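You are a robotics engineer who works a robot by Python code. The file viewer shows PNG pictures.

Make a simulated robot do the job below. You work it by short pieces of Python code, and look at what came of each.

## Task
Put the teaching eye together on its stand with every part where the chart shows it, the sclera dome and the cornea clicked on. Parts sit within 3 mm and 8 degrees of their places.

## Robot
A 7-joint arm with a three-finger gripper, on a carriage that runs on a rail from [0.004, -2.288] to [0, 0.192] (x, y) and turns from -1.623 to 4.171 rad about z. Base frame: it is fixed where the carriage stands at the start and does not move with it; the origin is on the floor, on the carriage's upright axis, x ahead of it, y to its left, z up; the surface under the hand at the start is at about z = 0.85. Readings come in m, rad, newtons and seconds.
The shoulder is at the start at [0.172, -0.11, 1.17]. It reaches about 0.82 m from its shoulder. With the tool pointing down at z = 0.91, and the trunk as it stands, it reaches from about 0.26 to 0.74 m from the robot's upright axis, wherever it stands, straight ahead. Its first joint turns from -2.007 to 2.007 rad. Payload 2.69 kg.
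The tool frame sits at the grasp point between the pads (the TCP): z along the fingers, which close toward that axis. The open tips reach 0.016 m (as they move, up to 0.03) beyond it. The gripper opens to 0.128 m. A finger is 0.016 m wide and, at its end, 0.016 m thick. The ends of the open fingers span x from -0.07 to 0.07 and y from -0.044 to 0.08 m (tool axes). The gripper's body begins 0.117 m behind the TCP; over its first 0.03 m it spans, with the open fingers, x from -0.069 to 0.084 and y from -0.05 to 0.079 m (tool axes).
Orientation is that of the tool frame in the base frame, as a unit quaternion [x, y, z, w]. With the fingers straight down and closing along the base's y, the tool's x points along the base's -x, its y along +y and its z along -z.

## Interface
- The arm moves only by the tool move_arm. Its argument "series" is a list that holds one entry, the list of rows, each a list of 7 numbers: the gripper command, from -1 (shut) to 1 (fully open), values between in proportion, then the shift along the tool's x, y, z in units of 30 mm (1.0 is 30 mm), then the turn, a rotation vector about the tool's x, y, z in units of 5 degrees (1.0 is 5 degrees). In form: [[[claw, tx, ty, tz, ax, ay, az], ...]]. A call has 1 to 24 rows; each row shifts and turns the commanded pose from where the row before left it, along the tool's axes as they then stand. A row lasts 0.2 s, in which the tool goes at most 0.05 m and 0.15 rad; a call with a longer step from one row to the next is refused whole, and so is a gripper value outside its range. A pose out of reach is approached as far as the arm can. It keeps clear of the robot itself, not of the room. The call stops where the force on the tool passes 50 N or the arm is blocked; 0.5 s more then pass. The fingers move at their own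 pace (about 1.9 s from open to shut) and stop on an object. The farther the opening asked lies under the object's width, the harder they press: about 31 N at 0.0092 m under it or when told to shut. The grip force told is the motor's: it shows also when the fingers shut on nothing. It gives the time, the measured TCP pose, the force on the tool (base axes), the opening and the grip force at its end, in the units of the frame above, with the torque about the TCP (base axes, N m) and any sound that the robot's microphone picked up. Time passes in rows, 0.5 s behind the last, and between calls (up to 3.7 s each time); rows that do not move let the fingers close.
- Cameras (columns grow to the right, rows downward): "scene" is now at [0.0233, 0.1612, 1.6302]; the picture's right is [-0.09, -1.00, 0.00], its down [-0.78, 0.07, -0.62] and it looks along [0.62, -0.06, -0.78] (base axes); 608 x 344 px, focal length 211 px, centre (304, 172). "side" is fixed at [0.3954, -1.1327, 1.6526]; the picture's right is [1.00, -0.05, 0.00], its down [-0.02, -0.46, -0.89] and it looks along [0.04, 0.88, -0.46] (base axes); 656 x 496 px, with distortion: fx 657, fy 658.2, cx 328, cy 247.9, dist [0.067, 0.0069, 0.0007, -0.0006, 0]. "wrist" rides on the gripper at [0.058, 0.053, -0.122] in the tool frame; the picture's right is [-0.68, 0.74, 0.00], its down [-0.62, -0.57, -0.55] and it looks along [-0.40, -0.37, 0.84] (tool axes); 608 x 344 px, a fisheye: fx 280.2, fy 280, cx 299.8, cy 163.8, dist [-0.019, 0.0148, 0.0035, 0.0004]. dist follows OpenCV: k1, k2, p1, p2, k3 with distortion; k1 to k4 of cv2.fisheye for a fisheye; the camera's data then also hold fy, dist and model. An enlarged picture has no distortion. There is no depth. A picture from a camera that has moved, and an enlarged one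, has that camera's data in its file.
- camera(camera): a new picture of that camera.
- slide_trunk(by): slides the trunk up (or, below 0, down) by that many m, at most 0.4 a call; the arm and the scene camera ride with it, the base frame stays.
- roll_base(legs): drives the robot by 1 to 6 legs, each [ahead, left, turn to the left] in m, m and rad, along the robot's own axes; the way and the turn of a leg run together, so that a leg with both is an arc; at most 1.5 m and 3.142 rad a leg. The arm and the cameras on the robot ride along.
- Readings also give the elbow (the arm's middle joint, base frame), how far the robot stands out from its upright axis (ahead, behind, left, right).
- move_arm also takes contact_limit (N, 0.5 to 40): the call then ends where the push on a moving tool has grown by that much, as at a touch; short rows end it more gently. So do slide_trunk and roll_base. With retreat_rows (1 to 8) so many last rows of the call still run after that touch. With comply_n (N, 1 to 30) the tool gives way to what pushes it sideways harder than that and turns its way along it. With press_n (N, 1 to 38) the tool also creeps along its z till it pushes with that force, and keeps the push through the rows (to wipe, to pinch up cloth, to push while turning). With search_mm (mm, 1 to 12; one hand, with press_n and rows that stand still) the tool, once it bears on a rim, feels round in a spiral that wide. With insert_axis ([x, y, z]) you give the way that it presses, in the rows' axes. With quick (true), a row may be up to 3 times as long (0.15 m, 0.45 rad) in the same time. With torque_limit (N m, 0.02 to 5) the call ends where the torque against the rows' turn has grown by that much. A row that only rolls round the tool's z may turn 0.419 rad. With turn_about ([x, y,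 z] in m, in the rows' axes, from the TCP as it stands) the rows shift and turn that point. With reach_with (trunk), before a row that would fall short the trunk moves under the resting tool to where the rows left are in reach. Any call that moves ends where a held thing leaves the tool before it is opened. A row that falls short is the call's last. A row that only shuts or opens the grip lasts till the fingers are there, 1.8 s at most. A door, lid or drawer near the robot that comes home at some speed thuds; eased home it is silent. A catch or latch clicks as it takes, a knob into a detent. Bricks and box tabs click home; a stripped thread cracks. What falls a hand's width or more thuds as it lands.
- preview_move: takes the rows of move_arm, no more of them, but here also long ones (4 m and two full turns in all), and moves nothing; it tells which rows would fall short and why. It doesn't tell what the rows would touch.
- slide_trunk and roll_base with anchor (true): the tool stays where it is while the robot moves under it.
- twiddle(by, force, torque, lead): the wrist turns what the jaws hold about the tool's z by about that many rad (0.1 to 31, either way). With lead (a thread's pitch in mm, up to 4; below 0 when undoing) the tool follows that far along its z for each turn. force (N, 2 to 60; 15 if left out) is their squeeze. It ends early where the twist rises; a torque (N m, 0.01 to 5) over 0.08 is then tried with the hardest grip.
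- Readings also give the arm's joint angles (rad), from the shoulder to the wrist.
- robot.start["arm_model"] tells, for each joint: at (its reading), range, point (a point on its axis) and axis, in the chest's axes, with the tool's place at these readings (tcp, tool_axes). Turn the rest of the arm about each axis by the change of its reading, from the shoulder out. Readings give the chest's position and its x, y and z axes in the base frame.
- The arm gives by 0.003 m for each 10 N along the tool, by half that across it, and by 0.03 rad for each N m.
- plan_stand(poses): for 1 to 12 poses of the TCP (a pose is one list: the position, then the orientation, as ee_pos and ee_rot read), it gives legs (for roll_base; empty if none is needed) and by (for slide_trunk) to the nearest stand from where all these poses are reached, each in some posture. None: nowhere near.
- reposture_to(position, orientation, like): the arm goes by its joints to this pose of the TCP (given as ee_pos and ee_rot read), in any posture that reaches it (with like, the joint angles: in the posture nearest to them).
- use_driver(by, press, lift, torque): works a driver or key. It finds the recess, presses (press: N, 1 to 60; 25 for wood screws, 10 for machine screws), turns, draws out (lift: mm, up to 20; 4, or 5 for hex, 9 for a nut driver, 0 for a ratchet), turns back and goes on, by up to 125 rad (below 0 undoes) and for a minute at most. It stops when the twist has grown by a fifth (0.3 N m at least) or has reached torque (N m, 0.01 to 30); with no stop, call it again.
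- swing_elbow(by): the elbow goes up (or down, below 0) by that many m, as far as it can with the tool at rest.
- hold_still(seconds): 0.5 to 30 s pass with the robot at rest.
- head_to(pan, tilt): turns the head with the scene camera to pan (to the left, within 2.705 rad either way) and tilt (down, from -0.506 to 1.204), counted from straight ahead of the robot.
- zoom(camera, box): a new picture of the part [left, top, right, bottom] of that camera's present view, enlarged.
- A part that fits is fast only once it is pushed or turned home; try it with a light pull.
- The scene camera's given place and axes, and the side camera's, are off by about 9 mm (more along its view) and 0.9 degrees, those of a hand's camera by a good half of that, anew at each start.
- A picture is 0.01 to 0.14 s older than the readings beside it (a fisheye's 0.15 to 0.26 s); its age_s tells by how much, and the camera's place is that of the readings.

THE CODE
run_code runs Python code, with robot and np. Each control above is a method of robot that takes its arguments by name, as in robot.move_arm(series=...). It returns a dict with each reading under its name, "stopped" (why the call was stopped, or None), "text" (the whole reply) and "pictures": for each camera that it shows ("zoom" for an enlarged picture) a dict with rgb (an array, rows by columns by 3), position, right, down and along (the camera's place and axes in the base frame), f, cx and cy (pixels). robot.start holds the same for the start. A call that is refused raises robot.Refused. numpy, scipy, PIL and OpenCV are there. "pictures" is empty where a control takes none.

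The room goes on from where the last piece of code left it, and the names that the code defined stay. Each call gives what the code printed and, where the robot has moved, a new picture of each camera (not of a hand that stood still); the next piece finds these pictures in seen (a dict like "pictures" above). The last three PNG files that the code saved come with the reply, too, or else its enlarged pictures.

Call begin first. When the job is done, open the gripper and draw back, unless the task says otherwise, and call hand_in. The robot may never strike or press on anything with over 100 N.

Request:
begin()

```text
The code runs in /workdir/runs/start0.
time_s: 0.0
ee_pos: [0.5375, -0.1884, 1.1331]
ee_rot: [0.0, 1.0, 0.0, 0.0]
ft_force: [-0.4, 0.2, -0.1]
wrist_torque: [0.03, 0.01, -0.01]
opening: 0.1276
gripper_force: 0.1
joint angles: [0.775, -0.562, 0.387, 1.464, -0.45, 1.536, -0.663]
elbow: [0.3091, -0.1429, 1.4442]
trunk travel left (down, up): [-0.807, 0.183]
robot x, y, heading: [-0.0012, 0.0002, -0.003]
stands out: [0.619, 0.219, 0.402, 2.498]
chest position: [0.0003, 0.0004, 1.1909]
chest axes: [[1.0, 0.0, 0.0], [0.0, 1.0, 0.0], [0.0, 0.0, 1.0]]
head pan, tilt: [-0.091, 0.897]
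at 0 s; pictures: scene, wrist, side
```

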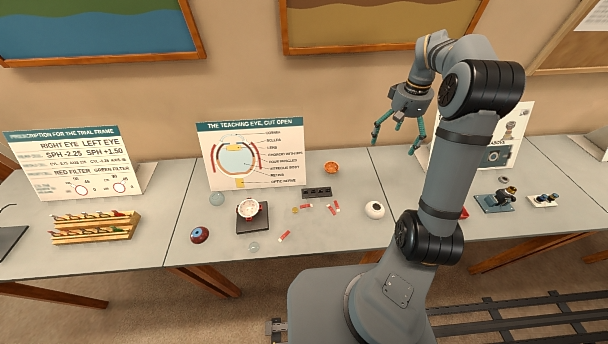

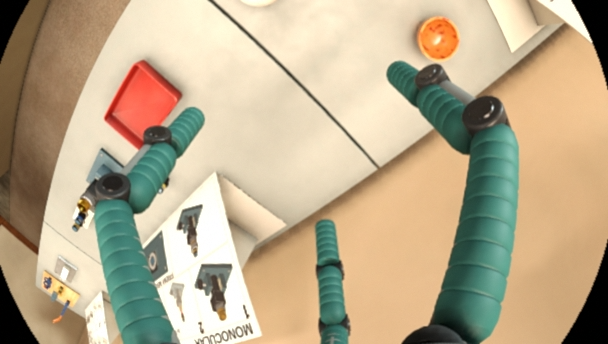

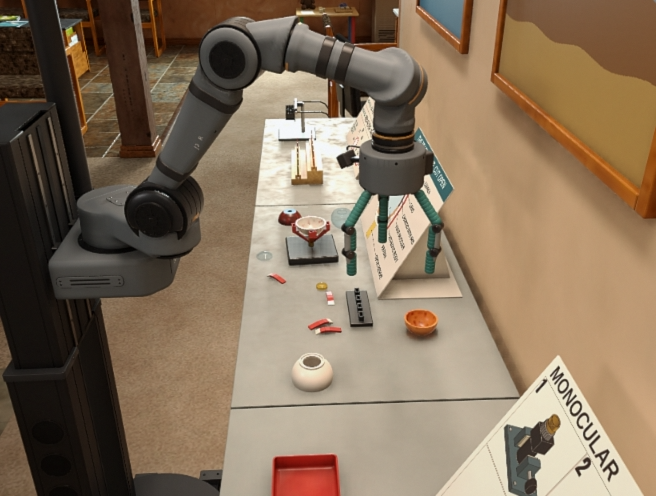

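```python
from PIL import Image
import numpy as np, cv2
def save(p,name):
    Image.fromarray(p['rgb']).save(name)
r=robot.zoom(camera='scene',box=[190,112,320,196]); print(r['pictures'].keys(), r['pictures']['zoom']['rgb'].shape); save(r['pictures']['zoom'],'a.png')
r=robot.zoom(camera='scene',box=[180,180,300,260]); save(r['pictures']['zoom'],'b.png')
r=robot.zoom(camera='scene',box=[270,155,400,245]); save(r['pictures']['zoom'],'c.png')
print({k:v for k,v in robot.start.items() if k!='pictures'})
print({k:{a:b for a,b in v.items() if a!='rgb'} for k,v in robot.start['pictures'].items()})
```

```text
dict_keys(['zoom']) (344, 608, 3)
{'stopped': None, 'text': 'time_s: 0.0\nee_pos: [0.5375, -0.1884, 1.1331]\nee_rot: [0.0, 1.0, 0.0, 0.0]\nft_force: [-0.4, 0.2, -0.1]\nwrist_torque: [0.03, 0.01, -0.01]\nopening: 0.1276\ngripper_force: 0.1\njoint angles: [0.775, -0.562, 0.387, 1.464, -0.45, 1.536, -0.663]\nelbow: [0.3091, -0.1429, 1.4442]\ntrunk travel left (down, up): [-0.807, 0.183]\nrobot x, y, heading: [-0.0012, 0.0002, -0.003]\nstands out: [0.619, 0.219, 0.402, 2.498]\nchest position: [0.0003, 0.0004, 1.1909]\nchest axes: [[1.0, 0.0, 0.0], [0.0, 1.0, 0.0], [0.0, 0.0, 1.0]]\nhead pan, tilt: [-0.091, 0.897]', 'time_s': 0.0, 'ee_pos': [0.5375, -0.1884, 1.1331], 'ee_rot': [0.0, 1.0, 0.0, 0.0], 'ft_force': [-0.4, 0.2, -0.1], 'wrist_torque': [0.03, 0.01, -0.01], 'opening': 0.1276, 'gripper_force': 0.1, 'joint angles': [0.775, -0.562, 0.387, 1.464, -0.45, 1.536, -0.663], 'elbow': [0.3091, -0.1429, 1.4442], 'trunk travel left (down, up)': [-0.807, 0.183], 'robot x, y, heading': [-0.0012, 0.0002, -0.003], 'stands out': [0.619, 0.219, 0.402, 2.498], 'chest position': [0.0003, 0.0004, 1.1909], 'chest axes': [[1.0, 0.0, 0.0], [0.0, 1.0, 0.0], [0.0, 0.0, 1.0]], 'head pan, tilt': [-0.091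, 0.897], 'arm_model': {'at': [0.77562, -0.56217, 0.38781, 1.46346, -0.4496, 1.53519, -0.66323], 'range': [[-1.95477, 1.95477], [-2.35619, 2.35619], [-0.31416, 2.70526], [0.03491, 2.56563], [-2.86234, 2.86234], [-2.86234, 2.86234], [-3.00197, 3.00197]], 'point': [[0.06, 0.0, -0.1], [0.1721, -0.1099, -0.02], [0.1721, -0.1099, 0.0], [0.31, -0.1399, 0.2526], [0.3895, -0.1571, 0.2657], [0.5384, -0.1894, 0.2218], [0.5384, -0.1894, 0.1518]], 'axis': [[0.0, 0.0, -1.0], [0.0, 0.0, -1.0], [0.212, 0.9773, 0.0], [0.212, 0.9773, 0.0], [0.9391, -0.2037, -0.2768], [0.5333, 0.6824, -0.5], [0.0001, 0.0001, -1.0]], 'slides': [False, False, False, False, False, False, False], 'tcp': [0.5384, -0.1894, -0.0582], 'tool_axes': [[-1.0, 0.0001, -0.0001], [0.0001, 1.0, 0.0001], [0.0001, 0.0001, -1.0]]}}
{'scene': {'position': array([0.0233, 0.1612, 1.6302]), 'right': array([-0.09  , -0.9959,  0.    ]), 'down': array([-0.7784,  0.0703, -0.6238]), 'along': array([ 0.6213, -0.0561, -0.7816]), 'f': 211.0, 'cx': 304.0, 'cy': 172.0, 'age_s': 0.019}, 'wrist': {'position': array([ 0.4793, -0.1368,  1.2537]), 'right': array([ 6.773e-01,  7.358e-01, -7.000e-04]), 'down': array([ 0.6158, -0.5663,  0.5477]), 'along': array([ 0.4026, -0.3714, -0.8367]), 'f': 280.2, 'cx': 299.8, 'cy': 163.8, 'fy': 280.0, 'dist': array([-0.019 ,  0.0148,  0.0035,  0.0004]), 'model': 'fisheye', 'age_s': 0.18}, 'side': {'position': array([ 0.3954, -1.1327,  1.6526]), 'right': array([ 0.9989, -0.0471,  0.    ]), 'down': array([-0.0219, -0.4638, -0.8857]), 'along': array([ 0.0418,  0.8847, -0.4643]), 'f': 657.0, 'cx': 328.0, 'cy': 247.9, 'fy': 658.2, 'dist': array([ 0.067 ,  0.0069,  0.0007, -0.0006,  0.    ]), 'model': 'radial', 'age_s': 0.033}}
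at 0 s; pictures: a.png, b.png, c.png
```

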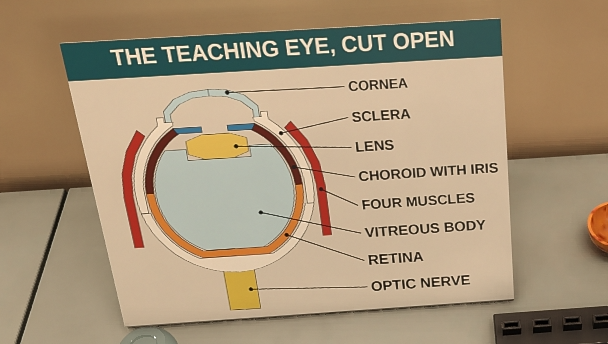

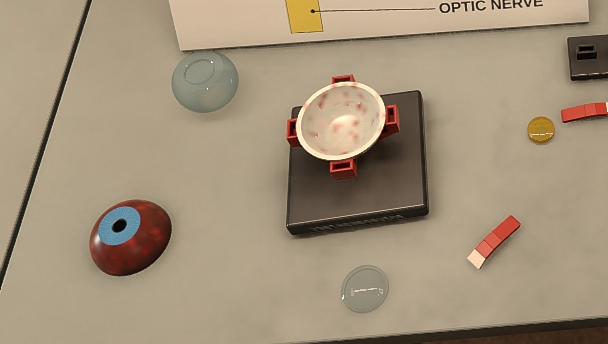

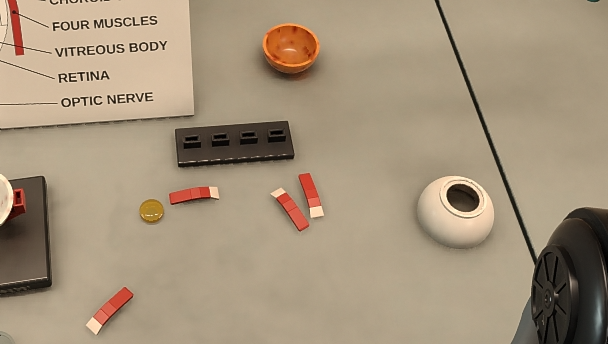

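```python
r=robot.zoom(camera='side',box=[250,190,370,280]); save(r['pictures']['zoom'],'a.png'); print({a:b for a,b in r['pictures']['zoom'].items() if a!='rgb'})
r=robot.zoom(camera='side',box=[260,262,380,352]); save(r['pictures']['zoom'],'b.png')
r=robot.zoom(camera='scene',box=[200,128,290,192]); save(r['pictures']['zoom'],'c.png')
```

```text
{'position': array([ 0.3954, -1.1327,  1.6526]), 'right': array([ 0.9989, -0.0471,  0.    ]), 'down': array([-0.0219, -0.4638, -0.8857]), 'along': array([ 0.0418,  0.8847, -0.4643]), 'f': 3595.1, 'cx': 426.1, 'cy': 321.1, 'age_s': 0.033}
at 0 s; pictures: a.png, b.png, c.png
```

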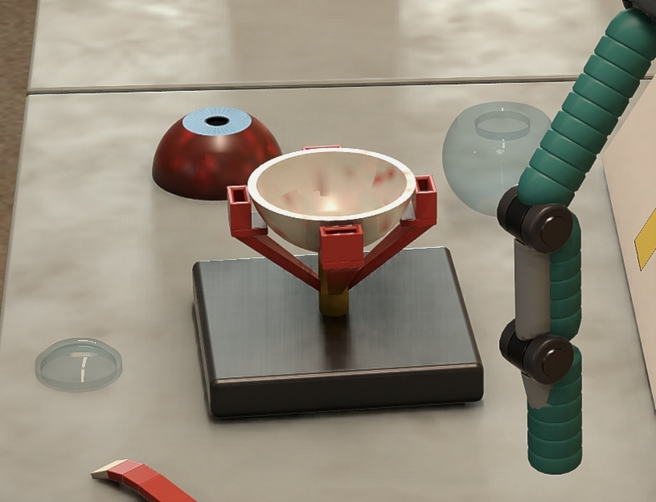

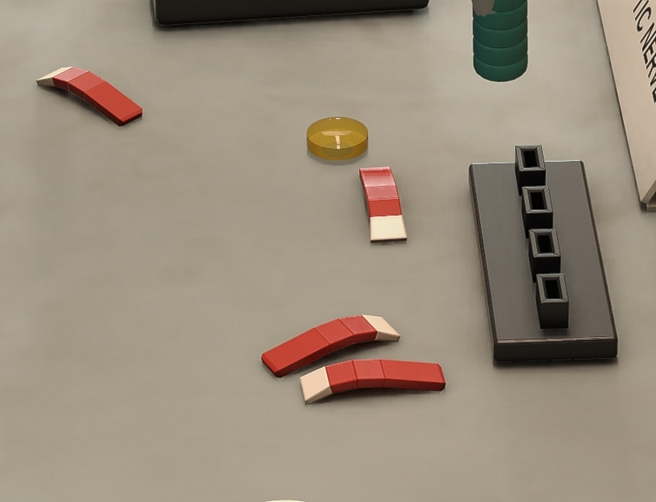

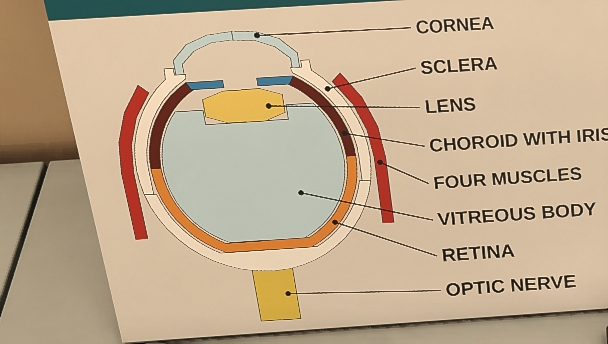

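```python
from scipy.spatial.transform import Rotation as Rot
np.set_printoptions(precision=4,suppress=True,linewidth=160)
def ray(p,u,v):
    f=p['f']; fy=p.get('fy',f)
    K=np.array([[f,0,p['cx']],[0,fy,p['cy']],[0,0,1.]])
    if p.get('model')=='fisheye':
        x,y=cv2.fisheye.undistortPoints(np.array([[[u,v]]],float),K,np.array(p['dist'],float))[0,0]
    elif p.get('model')=='radial':
        x,y=cv2.undistortPoints(np.array([[[u,v]]],float),K,np.array(p['dist'],float))[0,0]
    else:
        x,y=(u-p['cx'])/f,(v-p['cy'])/fy
    d=x*np.array(p['right'])+y*np.array(p['down'])+np.array(p['along'])
    return np.array(p['position']),d/np.linalg.norm(d)
def onz(p,u,v,z):
    o,d=ray(p,u,v); return o+d*(z-o[2])/d[2]
def tri(rays):
    A=np.zeros((3,3));b=np.zeros(3)
    for o,d in rays:
        M=np.eye(3)-np.outer(d,d);A+=M;b+=M@o
    X=np.linalg.solve(A,b)
    return X,[np.linalg.norm(np.cross(X-o,d)) for o,d in rays]
S=robot.start['pictures']
pts={'cup':((248,207),(311,223.5)),'lens':((295,210),(321.5,287)),'retina':((331,166.5),(421.5,319)),'sclera top':((377,206.5),(312,361)),'iris':((198,232.5),(289.5,212)),'cornea':((254,247),(264,256.5)),'vit':((215.5,196.5),(342,212.5))}
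for k,(a,b) in pts.items():
    print(k,tri([ray(S['scene'],*a),ray(S['side'],*b)]))
```

```text
cup (array([0.4209, 0.3304, 0.9523]), [np.float64(0.002061431884910308), np.float64(0.0020614318849100925)])
lens (array([0.4389, 0.1612, 0.8708]), [np.float64(0.003251325756654923), np.float64(0.0032513257566549898)])
retina (array([ 0.6359, -0.0166,  0.8942]), [np.float64(0.005312402321295838), np.float64(0.005312402321295878)])
sclera top (array([ 0.408 , -0.1577,  0.9051]), [np.float64(0.00450930331103185), np.float64(0.004509303311031914)])
iris (array([0.3645, 0.5165, 0.8989]), [np.float64(0.003429217778164262), np.float64(0.0034292177781641707)])
cornea (array([0.3023, 0.3169, 0.8706]), [np.float64(0.0018735470283278669), np.float64(0.0018735470283277433)])
vit (array([0.5059, 0.4738, 0.9129]), [np.float64(0.004232691608448103), np.float64(0.004232691608448203)])
at 0 s; pictures: none, as the robot has not moved
```

```python
for k,(a,b) in {'chart BR':((305,184),(378,298)),'chart TR':((303,117),(453,190)),'chart TL':((196,122),(418,130))}.items():
    print(k,tri([ray(S['scene'],*a),ray(S['side'],*b)]))
print(onz(S['scene'],211,191,0.86), onz(S['scene'],430,168,0.86),onz(S['scene'],300,258,0.86),onz(S['scene'],340,148,0.86))
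state={'r':robot.start,'grip':1.0}
def cur():
    r=state['r']; return np.array(r['ee_pos']),Rot.from_quat(r['ee_rot'])
def brief(r):
    R=Rot.from_quat(r['ee_rot'])
    print('t',r['time_s'],'pos',r['ee_pos'],'rv',np.round((R*Rot.from_quat([0,1,0,0]).inv()).as_rotvec(degrees=True),2),'F',r['ft_force'],'T',r['wrist_torque'],'open',r['opening'],'gf',r['gripper_force'],'stop',r['stopped'])
    std=('time_s','ee_pos','ee_rot','ft_force','wrist_torque','opening','gripper_force','joint angles','elbow','trunk travel','robot x','stands out','chest','head pan')
    for l in r['text'].split('\n'):
        if not l.startswith(std): print('   >>',l)
def do(r,show=True):
    state['r']=r
    if show: brief(r)
    return r
def rows_to(p0,R0,p1,R1,g,step=0.03,astep=0.1,nmin=1):
    p1=np.array(p1,float)
    rv=(R0.inv()*R1).as_rotvec()
    n=max(nmin,int(np.ceil(np.linalg.norm(p1-p0)/step-1e-9)),int(np.ceil(np.linalg.norm(rv)/astep-1e-9)))
    rows=[];R=R0
    for i in range(n):
        d=R.inv().apply((p1-p0)/n)/0.03
        rows.append([float(g),*map(float,d),*map(float,np.degrees(rv/n)/5)])
        R=R*Rot.from_rotvec(rv/n)
    return rows
def DOWN(yaw=0.):
    return Rot.from_euler('z',yaw,degrees=True)*Rot.from_quat([0,1,0,0])
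p0,R0=cur()
pv=robot.preview_move(series=[rows_to(p0,R0,[0.42,-0.1,1.16],DOWN(0),1)])
print(pv['text'])
print(robot.plan_stand(poses=[[0.42,0.33,0.95,0,1,0,0],[0.3645,0.5165,0.88,0,1,0,0],[0.506,0.474,0.88,0,1,0,0],[0.30,0.317,0.87,0,1,0,0],[0.636,-0.017,0.88,0,1,0,0],[0.408,-0.158,0.88,0,1,0,0]])['text'])
```

```text
chart BR (array([0.5634, 0.1089, 0.87  ]), [np.float64(0.0030967303560233547), np.float64(0.003096730356023418)])
chart TR (array([0.7069, 0.1049, 1.1251]), [np.float64(0.006473270318520615), np.float64(0.006473270318521026)])
chart TL (array([0.7054, 0.5108, 1.1265]), [np.float64(0.003068128904765631), np.float64(0.003068128904765443)])
[0.5665 0.519  0.86  ] [ 0.6059 -0.4913  0.86  ] [0.2506 0.1548 0.86  ] [ 0.776  -0.0924  0.86  ]
every row is in reach
legs: [[-0.0003, 0.1518, 0.0], [0.0, 0.0, 0.524]]
by: 0.0
at 0 s; pictures: scene, wrist, side
```

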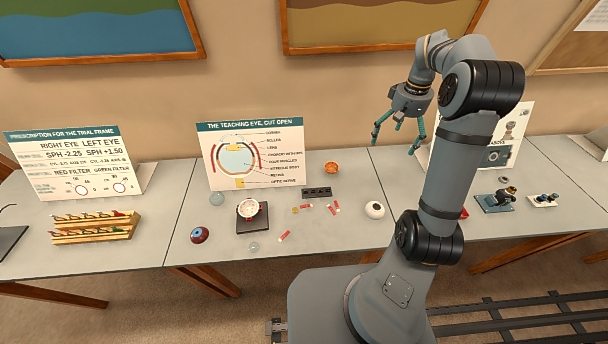

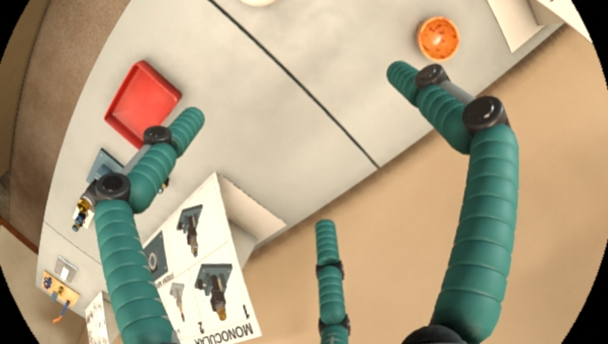

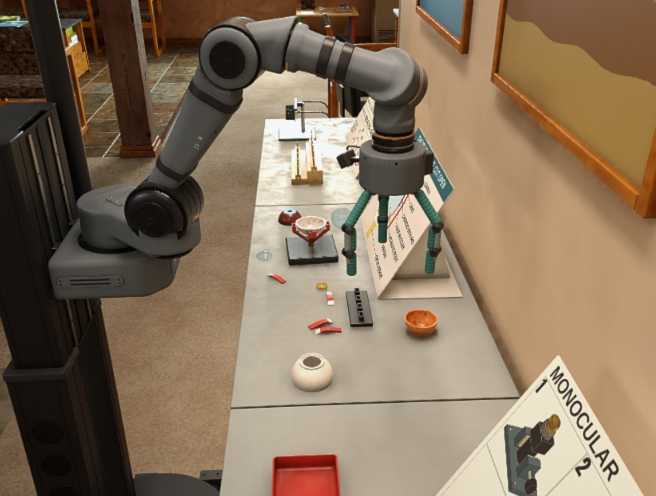

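```python
def go(p1,R1=None,g=None,step=0.03,astep=0.1,hold=0,show=True,nmin=1,**kw):
    p0,R0=cur()
    if R1 is None: R1=R0
    if g is None: g=state['grip']
    state['grip']=g
    rows=rows_to(p0,R0,p1,R1,g,step,astep,nmin)+[[float(g),0,0,0,0,0,0]]*hold
    for i in range(0,len(rows),24):
        r=do(robot.move_arm(series=[rows[i:i+24]],**kw),show=False)
        if r['stopped']: break
    if show:
        brief(r); print('   err mm',(np.array(r['ee_pos'])-p1)*1000,'deg',np.round((Rot.from_quat(r['ee_rot'])*R1.inv()).as_rotvec(degrees=True),2),'q',r['joint angles'])
    return r
go([0.42,-0.1,1.16],DOWN(0))
r=do(robot.roll_base(legs=[[0,0.17,0]])); print(r['text'])
```

```text
t 1.6 pos [0.4188, -0.1005, 1.1588] rv [0. 0. 0.] F [-0.4, -0.5, -0.1] T [0.02, 0.03, 0.0] open 0.1276 gf 0.0 stop None
   >> joints allow a turn about the tool's z of: [3.84, -2.618]
   err mm [-1.2 -0.5 -1.2] deg [0. 0. 0.] q [0.752, -0.778, -0.079, 1.969, -0.431, 1.484, -0.403]
t 3.5 pos [0.42, 0.07, 1.159] rv [-0.11  0.    0.11] F [0.4, -0.2, 0.7] T [-0.04, 0.02, -0.01] open 0.1276 gf 0.0 stop None
time_s: 3.5
ee_pos: [0.42, 0.07, 1.159]
ee_rot: [-0.001, 1.0, -0.001, 0.0]
ft_force: [0.4, -0.2, 0.7]
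wrist_torque: [-0.04, 0.02, -0.01]
opening: 0.1276
gripper_force: 0.0
joint angles: [0.752, -0.777, -0.077, 1.967, -0.429, 1.485, -0.407]
elbow: [0.186, 0.0625, 1.4787]
trunk travel left (down, up): [-0.807, 0.183]
robot x, y, heading: [-0.0026, 0.1691, 0.004]
stands out: [0.5, 0.219, 0.232, 2.668]
chest position: [-0.0015, 0.172, 1.1907]
chest axes: [[1.0, 0.0039, 0.0], [-0.0039, 1.0, -0.0007], [0.0, 0.0007, 1.0]]
head pan, tilt: [-0.091, 0.897]
at 3 s; pictures: scene, wrist, side
```

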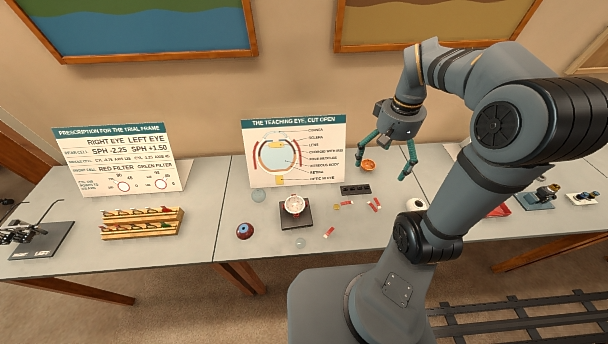

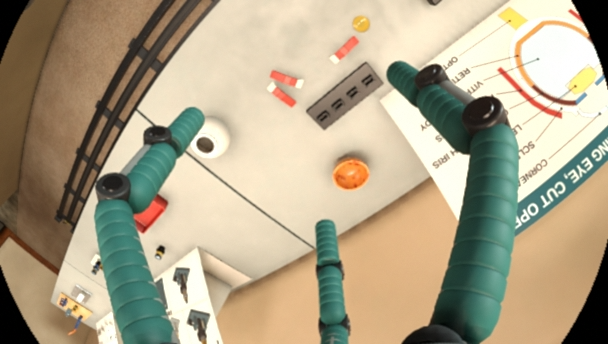

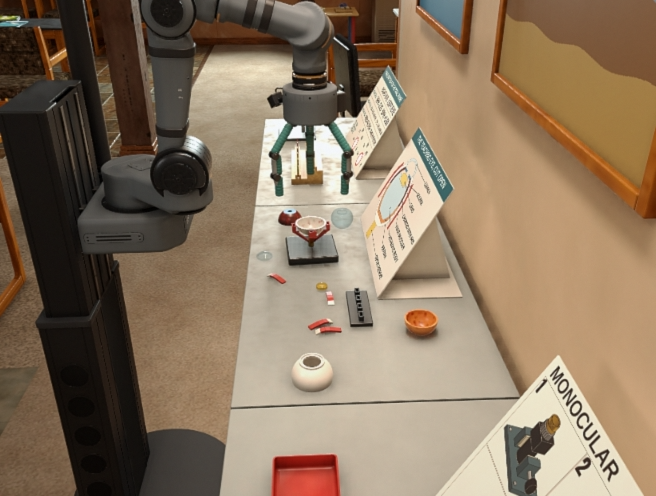

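```python
def camdata(p): return {k:v for k,v in p.items() if k!='rgb'}
def proj(p,X):
    X=np.atleast_2d(np.array(X,float))-p['position']
    c=np.stack([X@p['right'],X@p['down'],X@p['along']],1)
    f=p['f'];fy=p.get('fy',f)
    if p.get('model')=='fisheye':
        r=np.hypot(c[:,0],c[:,1]);th=np.arctan2(r,c[:,2]);k=p['dist']
        td=th*(1+k[0]*th**2+k[1]*th**4+k[2]*th**6+k[3]*th**8)
        x=c[:,0]/r*td;y=c[:,1]/r*td
    elif p.get('model')=='radial':
        x=c[:,0]/c[:,2];y=c[:,1]/c[:,2];k=p['dist'];r2=x*x+y*y;s=1+k[0]*r2+k[1]*r2**2
        x,y=x*s+2*k[2]*x*y+k[3]*(r2+2*x*x),y*s+k[2]*(r2+2*y*y)+2*k[3]*x*y
    else:
        x=c[:,0]/c[:,2];y=c[:,1]/c[:,2]
    return np.stack([x*f+p['cx'],y*fy+p['cy']],1)
go([0.40,0.25,1.14],DOWN(0))
go([0.385,0.36,1.05],DOWN(0),hold=2)
r=robot.camera(camera='wrist'); print(r.keys()); w=r['pictures']['wrist']; print(camdata(w))
uv=proj(w,[0.421,0.33,0.94])[0]; print(uv)
r=robot.zoom(camera='wrist',box=[uv[0]-120,max(0,uv[1]-68),uv[0]+120,max(0,uv[1]-68)+136]); z=r['pictures']['zoom']; print(camdata(z)); save(z,'a.png')
```

```text
t 5.4 pos [0.4014, 0.2497, 1.1427] rv [ 0.   -0.11  0.11] F [0.0, 0.5, 0.2] T [0.03, -0.03, -0.01] open 0.1276 gf 0.0 stop None
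   >> joints allow a turn about the tool's z of: [3.316, -3.142]
   err mm [ 1.4 -0.3  2.7] deg [ 0.   -0.11  0.11] q [0.316, -0.899, -0.119, 2.084, -0.393, 1.388, 0.192]
t 6.9 pos [0.3838, 0.3606, 1.0485] rv [ 0.23  0.11 -0.11] F [-0.1, -0.8, 0.5] T [0.02, -0.01, -0.02] open 0.1276 gf 0.0 stop None
   >> mean force: [0.28, 0.66, -0.72]
   >> joints allow a turn about the tool's z of: [2.793, -3.665]
   err mm [-1.2  0.6 -1.5] deg [ 0.23  0.11 -0.11] q [0.066, -0.935, 0.133, 2.232, -0.234, 0.902, 0.632]
dict_keys(['stopped', 'text', 'taken', 'pictures'])
{'position': array([0.3278, 0.4137, 1.1716]), 'right': array([0.678 , 0.735 , 0.0012]), 'down': array([ 0.6154, -0.5685,  0.5461]), 'along': array([ 0.4021, -0.3696, -0.8377]), 'f': 280.2, 'cx': 299.8, 'cy': 163.8, 'fy': 280.0, 'dist': array([-0.019 ,  0.0148,  0.0035,  0.0004]), 'model': 'fisheye', 'age_s': 0.174}
[301.283  140.8738]
{'position': array([0.3278, 0.4137, 1.1716]), 'right': array([0.678 , 0.735 , 0.0012]), 'down': array([ 0.6154, -0.5685,  0.5461]), 'along': array([ 0.4021, -0.3696, -0.8377]), 'f': 636.8, 'cx': 299.4, 'cy': 363.7, 'age_s': 0.174}
at 7 s; pictures: scene, wrist, side, a.png
```

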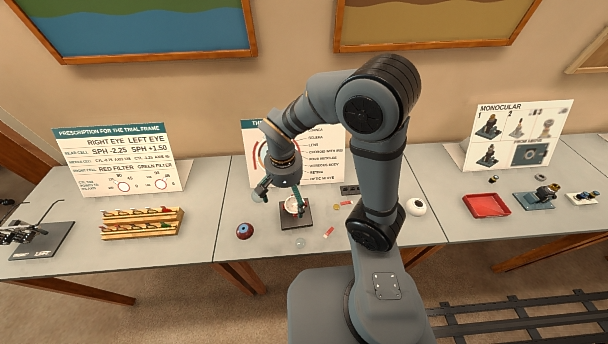

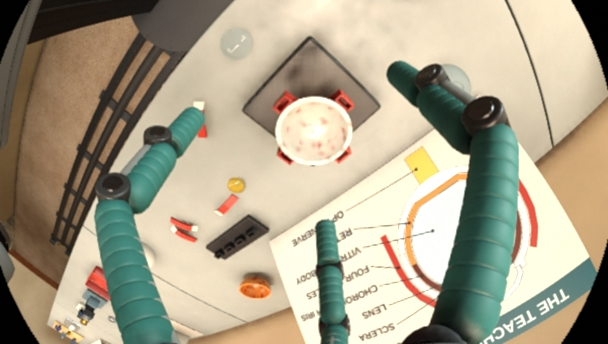

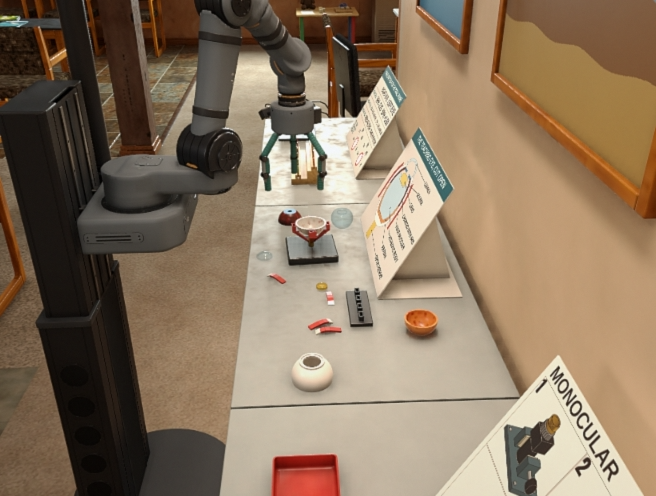

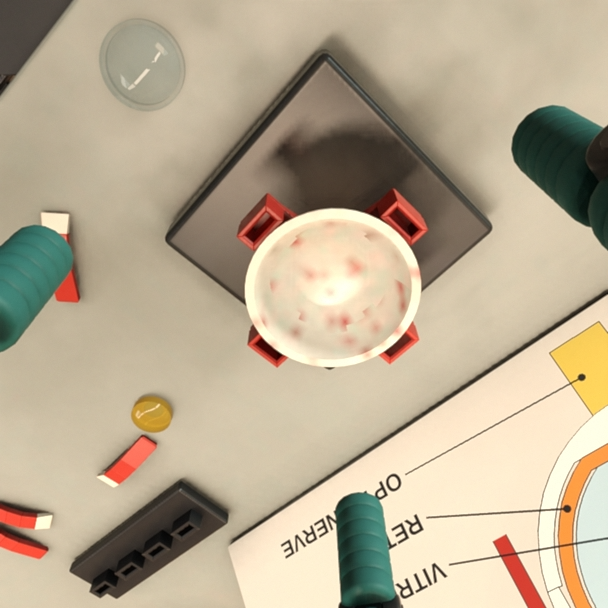

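```python
def wz(box):
    return robot.zoom(camera='wrist',box=[float(b) for b in box])['pictures']['zoom']
def gray(p): return cv2.cvtColor(p['rgb'],cv2.COLOR_RGB2GRAY).astype(np.float32)
box=[264,80,364,180]
ref=wz(box); print(camdata(ref))
win=cv2.createHanningWindow((608,608),cv2.CV_32F)
for i in range(8):
    if i<2: rows=[[1,0,0,0,0,0,0]]*2
    else:
        d=[[1,0,0],[0,1,0],[0,0,-1]][i%3]
        do(robot.move_arm(series=[[[1,*d,0,0,0]]]),False)
        rows=[[1,*[-x for x in d],0,0,0]]
    r=do(robot.move_arm(series=[rows]),False)
    z=wz(box)
    s,_=cv2.phaseCorrelate(gray(ref),gray(z),win)
    print(r['ee_pos'],r['ee_rot'],z['position'],z['along'],'shift mm',np.round(np.array(s)/z['f']*250,2),r['joint angles'],r['chest position'])
```

```text
{'position': array([0.3278, 0.4137, 1.1716]), 'right': array([0.678 , 0.735 , 0.0012]), 'down': array([ 0.6154, -0.5685,  0.5461]), 'along': array([ 0.4021, -0.3696, -0.8377]), 'f': 1624.1, 'cx': 215.6, 'cy': 511.8, 'age_s': 0.174}
[0.384, 0.3609, 1.0485] [0.0, 1.0, 0.002, -0.001] [0.3279 0.4138 1.1717] [ 0.4023 -0.3685 -0.8381] shift mm [0.62 0.81] [0.068, -0.935, 0.133, 2.232, -0.232, 0.902, 0.63] [-0.0003, 0.1707, 1.1914]
[0.384, 0.3609, 1.0485] [0.0, 1.0, 0.002, -0.001] [0.328  0.4139 1.1716] [ 0.4023 -0.3686 -0.8381] shift mm [0.77 0.61] [0.068, -0.935, 0.133, 2.232, -0.232, 0.902, 0.63] [-0.0002, 0.1708, 1.1914]
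[0.382, 0.3606, 1.0501] [0.0, 1.0, 0.002, -0.001] [0.3242 0.413  1.1723] [ 0.4021 -0.3688 -0.8381] shift mm [1.09 0.71] [0.063, -0.93, 0.126, 2.239, -0.232, 0.902, 0.628] [0.0007, 0.1695, 1.1902]
[0.3848, 0.3614, 1.0495] [0.0, 1.0, 0.001, -0.002] [0.3275 0.4144 1.1708] [ 0.3996 -0.3686 -0.8393] shift mm [1.16 1.81] [0.059, -0.922, 0.131, 2.232, -0.23, 0.908, 0.62] [-0.0007, 0.1708, 1.1907]
[0.3818, 0.3618, 1.0489] [0.0, 1.0, 0.003, -0.001] [0.3259 0.4144 1.1717] [ 0.4049 -0.3651 -0.8383] shift mm [-0.53  1.45] [0.056, -0.92, 0.126, 2.243, -0.229, 0.894, 0.627] [-0.0004, 0.1695, 1.1902]
[0.3837, 0.3608, 1.0484] [0.0, 1.0, 0.002, 0.0] [0.327  0.4136 1.1717] [ 0.4019 -0.3686 -0.8383] shift mm [ 1.51 -0.01] [0.051, -0.911, 0.126, 2.243, -0.232, 0.901, 0.623] [-0.0001, 0.17, 1.1902]
[0.385, 0.3616, 1.0491] [0.0, 1.0, 0.001, -0.001] [0.3271 0.4139 1.1718] [ 0.4021 -0.3676 -0.8386] shift mm [ 0.23 -0.39] [0.049, -0.904, 0.127, 2.241, -0.23, 0.901, 0.618] [-0.0011, 0.1711, 1.1905]
[0.3844, 0.3614, 1.0495] [0.0, 1.0, 0.002, 0.0] [0.3263 0.414  1.1721] [ 0.4049 -0.3661 -0.8379] shift mm [-1.79  2.17] [0.103, -0.986, 0.148, 2.211, -0.236, 0.908, 0.642] [-0.0017, 0.1696, 1.1913]
at 16 s; pictures: scene, wrist, side, 035_zoom.png, 038_zoom.png, 041_zoom.png
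```

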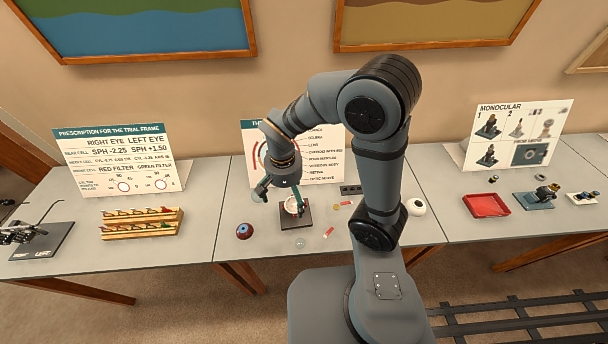

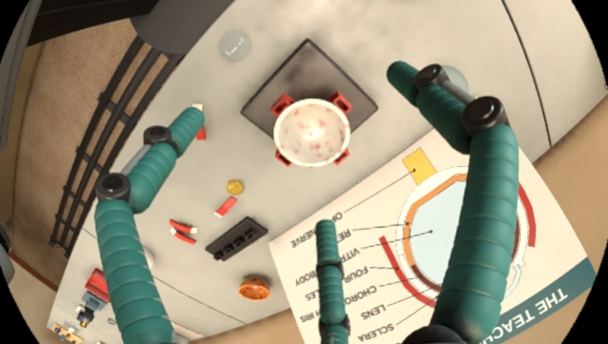

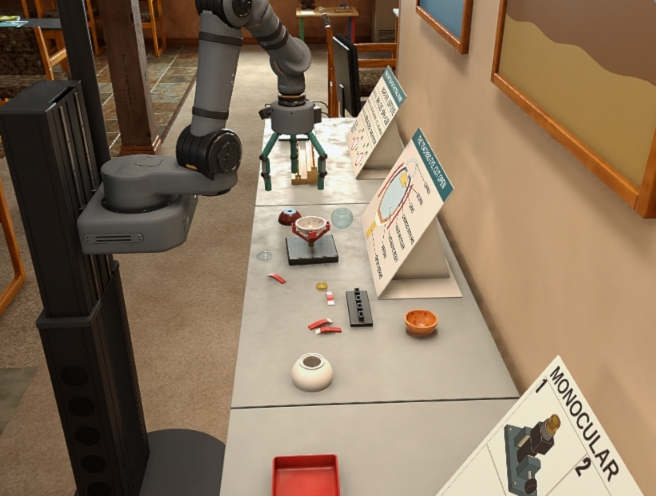

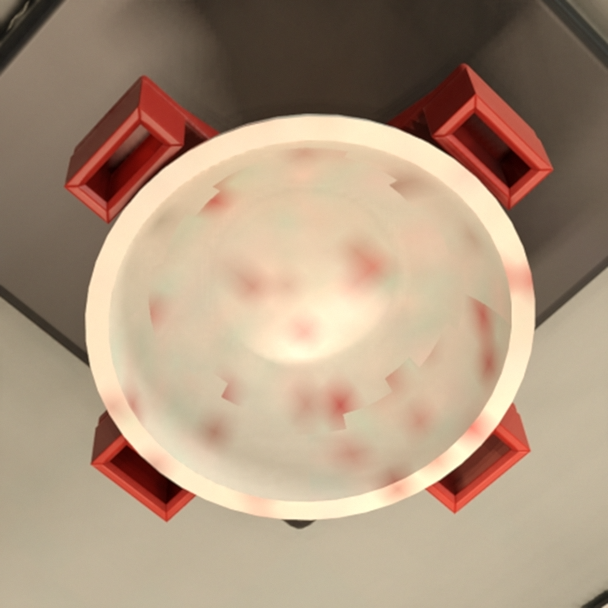

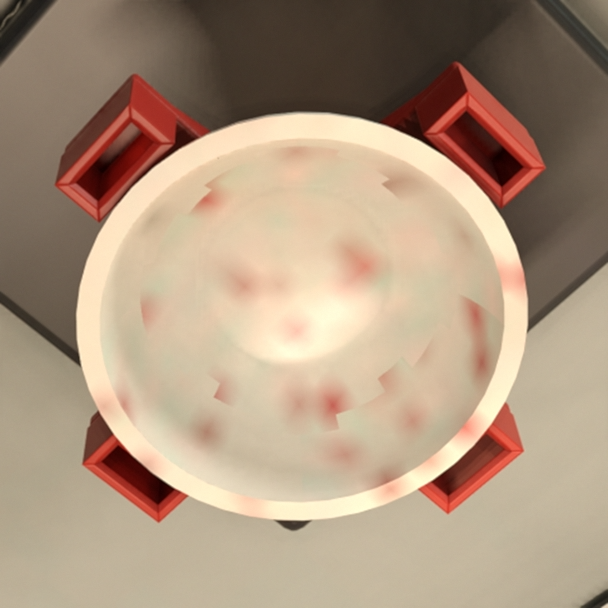

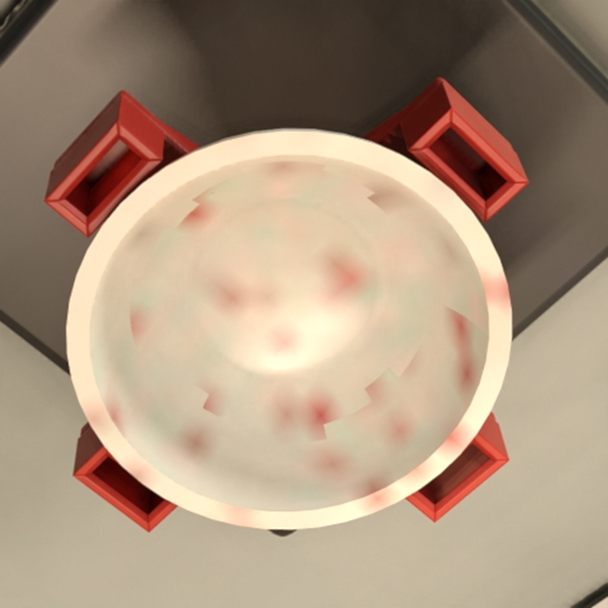

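```python
CAMP=np.array([0.058,0.053,-0.122]); 
w0=robot.start['pictures']['wrist']; R00=Rot.from_quat(robot.start['ee_rot'])
CAMA=np.array([-0.4026,-0.3714,0.8367])
def view_pose(target,R,dist):
    return np.array(target)-R.apply(CAMP+CAMA*dist)
def wview(X,half=45,keep=True):
    """zoomed wrist picture round point X, with the readings"""
    p,R=cur()
    w=dict(camdata(w0)); M=R*R00.inv()
    w['position']=p+R.apply(CAMP)
    for k in('right','down','along'): w[k]=M.apply(w0[k])
    uv=proj(w,X)[0]
    u=np.clip(uv[0],half,608-half); v=np.clip(uv[1],half,344-half)
    z=wz([u-half,v-half,u+half,v+half])
    z['ee']=(p,R); z['q']=state['r']['joint angles']; z['open']=state['r']['opening']
    return z
def settle(s=0.6):
    return do(robot.hold_still(seconds=s),False)
CUP=np.array([0.421,0.33,0.945])
views=[]
def tilt(ax,deg): return Rot.from_euler(ax,deg,degrees=True)
plan=[(DOWN(0),0.21),(DOWN(60),0.23),(DOWN(120),0.21),(DOWN(170),0.25),(DOWN(90),0.30),(DOWN(10),0.30),(DOWN(-60),0.21),(DOWN(-120),0.23),(DOWN(-60),0.30)]
for R,d in plan:
    p=view_pose(CUP,R,d)
    p0,R0=cur()
    pv=robot.preview_move(series=[rows_to(p0,R0,p,R,1,0.04,0.14)[:24]])['text']
    if 'every row' not in pv: print(pv); continue
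    r=go(p,R,astep=0.14,show=False); settle(); brief(state['r'])
    views.append(wview(CUP,half=60*0.25/d))
def sheet(ims,cols=3,size=400):
    ims=[cv2.resize(i,(size,int(size*i.shape[0]/i.shape[1])),interpolation=cv2.INTER_AREA) for i in ims]
    h=max(i.shape[0] for i in ims)
    rows=(len(ims)+cols-1)//cols
    out=np.zeros((rows*h,cols*size,3),np.uint8)
    for k,i in enumerate(ims): out[(k//cols)*h:(k//cols)*h+i.shape[0],(k%cols)*size:(k%cols+1)*size]=i
    return out
Image.fromarray(sheet([v['rgb'] for v in views])).save('a.png')
```

```text
t 17.7 pos [0.3931, 0.3532, 0.9983] rv [0.11 0.11 0.  ] F [0.0, 0.1, 1.1] T [-0.01, 0.01, -0.01] open 0.1276 gf 0.0 stop None
   >> mean force: [0.16, -0.23, 0.24]
t 20.3 pos [0.3769, 0.3169, 1.0137] rv [-0.24  0.   60.1 ] F [-0.2, -0.4, 0.1] T [0.01, -0.02, -0.03] open 0.1276 gf 0.0 stop None
   >> mean force: [-0.01, -0.2, 0.3]
t 22.9 pos [0.4116, 0.2952, 0.9986] rv [  0.14  -0.14 119.9 ] F [0.7, 0.6, -0.2] T [-0.02, -0.01, 0.01] open 0.1276 gf 0.1 stop None
   >> mean force: [-0.08, 0.2, 0.27]
t 25.3 pos [0.4562, 0.2832, 1.0331] rv [ -0.     0.17 170.13] F [-0.4, 0.6, 0.9] T [0.0, 0.01, 0.01] open 0.1276 gf 0.0 stop None
   >> mean force: [-0.11, 0.09, 0.19]
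t 28.3 pos [0.3621, 0.2688, 1.0748] rv [ 0.   -0.25 90.  ] F [-0.8, 0.4, -0.5] T [-0.02, 0.02, -0.02] open 0.1276 gf 0.1 stop None
   >> mean force: [-0.1, 0.11, 0.15]
t 31.3 pos [0.3515, 0.3759, 1.0732] rv [-0.11  0.23  9.87] F [0.0, 0.1, 0.3] T [-0.01, -0.02, -0.01] open 0.1276 gf 0.1 stop None
   >> mean force: [0.23, 0.14, 0.17]
t 34.2 pos [0.428, 0.366, 0.9985] rv [  0.    -0.24 -60.  ] F [1.5, -0.6, -0.1] T [0.0, 0.0, 0.0] open 0.1276 gf 0.1 stop None
   >> mean force: [0.23, -0.11, 0.18]
t 36.7 pos [0.4667, 0.344, 1.0151] rv [   0.14    0.42 -119.74] F [0.3, 0.5, 1.2] T [0.01, 0.01, 0.02] open 0.1276 gf 0.1 stop None
   >> mean force: [0.12, 0.1, -0.08]
t 39.4 pos [0.4422, 0.4131, 1.074] rv [  0.    -0.12 -60.26] F [0.0, -0.2, 0.6] T [-0.01, -0.03, 0.04] open 0.1276 gf 0.1 stop None
   >> mean force: [0.32, 0.22, -0.04]
at 39 s; pictures: scene, wrist, side, a.png
```

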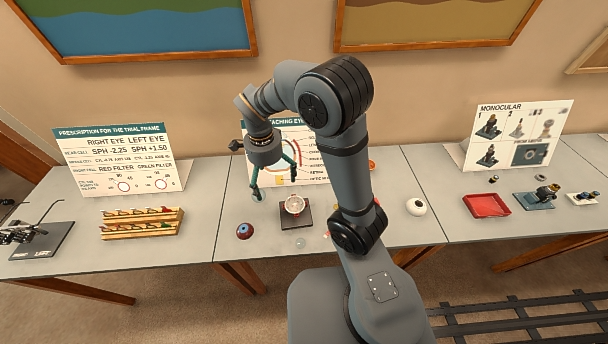

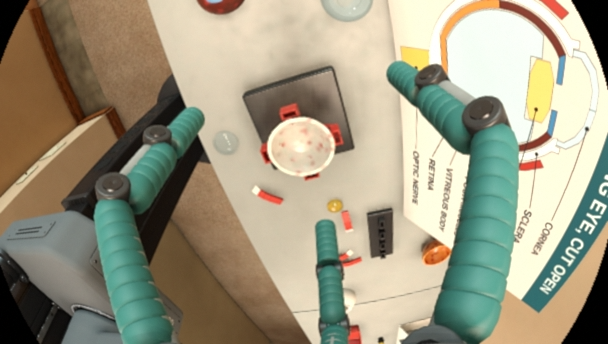

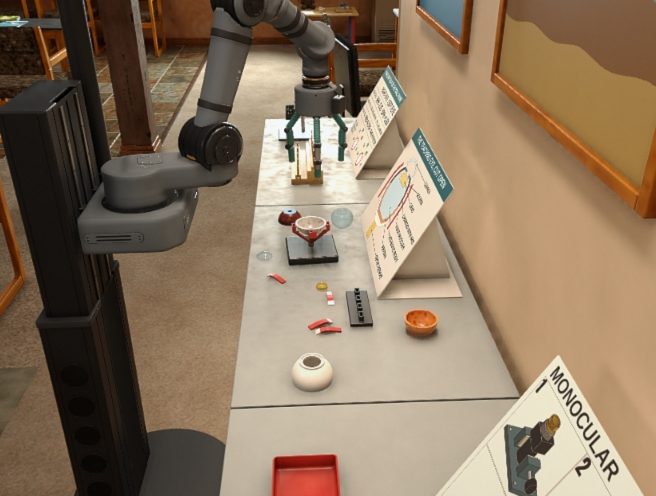

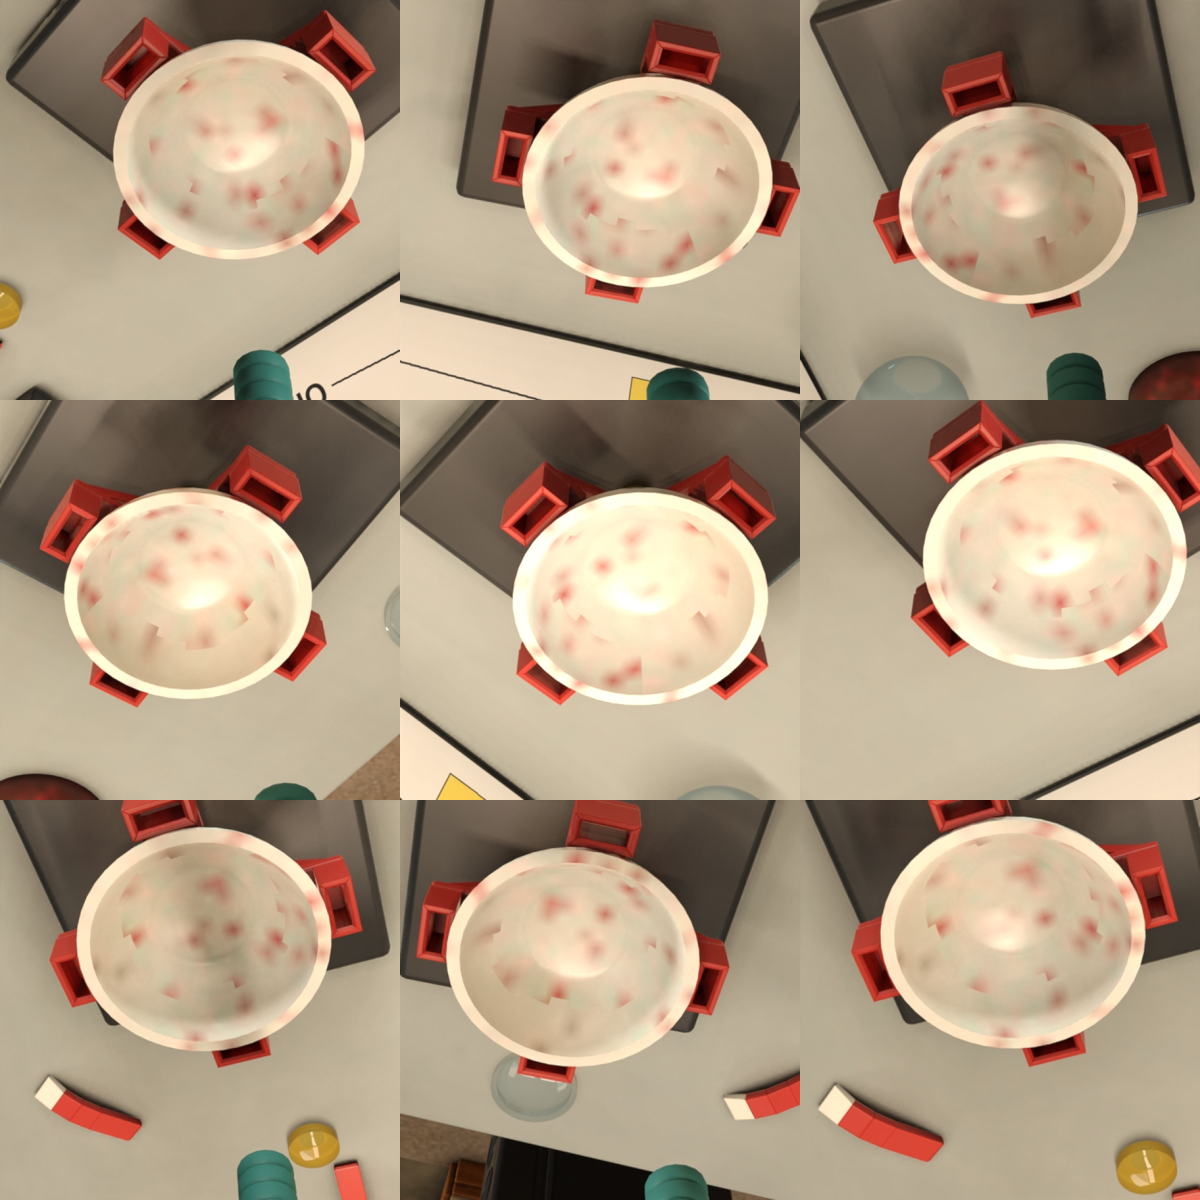

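```python
def tiltv(ax,deg):
    ax=np.array(ax,float); return Rot.from_rotvec(ax/np.linalg.norm(ax)*np.radians(deg))
plan=[(tilt('x',25)*DOWN(-45),0.28),(tilt('x',-25)*DOWN(-45),0.32),(tilt('y',-25)*DOWN(0),0.30),(tilt('y',-25)*DOWN(90),0.30),(tilt('x',25)*DOWN(90),0.30),(tilt('x',-25)*DOWN(110),0.27)]
for R,d in plan:
    p=view_pose(CUP,R,d)
    tips=p+R.apply([[0,0.08,0.016],[0.07,-0.04,0.016],[-0.07,-0.04,0.016]])
    print(p,tips[:,2])
    if tips[:,2].min()<0.99: continue
    p0,R0=cur()
    pv=robot.preview_move(series=[rows_to(p0,R0,p,R,1,0.04,0.14)[:24]])['text']
    if 'every row' not in pv: print(pv); continue
    r=go(p,R,astep=0.12,show=False); settle(); brief(state['r'])
    views.append(wview(CUP,half=65*0.25/d))
Image.fromarray(sheet([v['rgb'] for v in views[9:]])).save('a.png')
```

```text
[0.4184 0.3503 1.0783] [1.0878 1.0728 1.031 ]
t 41.4 pos [0.4151, 0.3512, 1.0796] rv [ 23.7    9.6  -44.31] F [0.6, -0.4, -0.8] T [-0.03, -0.02, -0.02] open 0.1276 gf 0.2 stop None
   >> mean force: [-0.18, -0.13, 0.17]
[0.4175 0.4792 1.0362] [0.9978 1.0128 1.0546]
t 44.0 pos [0.4174, 0.4774, 1.0358] rv [-23.7   -9.6  -44.31] F [0.0, 0.6, -0.2] T [0.0, -0.03, 0.05] open 0.1276 gf 0.0 stop None
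   >> mean force: [0.09, 0.16, 0.08]
[0.3096 0.3884 1.0354] [1.0209 0.9913 1.0505]
t 46.8 pos [0.3098, 0.3872, 1.0349] rv [  0.   -25.07   0.35] F [0.6, 1.3, 1.1] T [0.0, 0.04, 0.05] open 0.1276 gf 0.2 stop None
   >> mean force: [0.2, 0.05, -0.15]
[0.3135 0.2672 1.0372] [0.9889 1.0396 1.0396]
[0.3626 0.2186 1.0354] [1.0209 0.9913 1.0505]
would fall short: row 7 (row 7: joint 4 at its end (1 is at the shoulder); short by 0.004 m and 0.035 rad; another posture of the arm reaches the last pose; with reach_with the robot looks for a place from which the rows are in reach)
[0.3939 0.3161 1.0661] [1.0632 1.0737 1.0181]
t 51.7 pos [0.3944, 0.318, 1.0661] rv [-16.47  24.03 107.87] F [1.0, -0.3, 0.4] T [-0.01, 0.01, -0.01] open 0.1276 gf 0.1 stop None
   >> mean force: [-0.28, -0.02, 0.04]
at 52 s; pictures: scene, wrist, side, a.png
```

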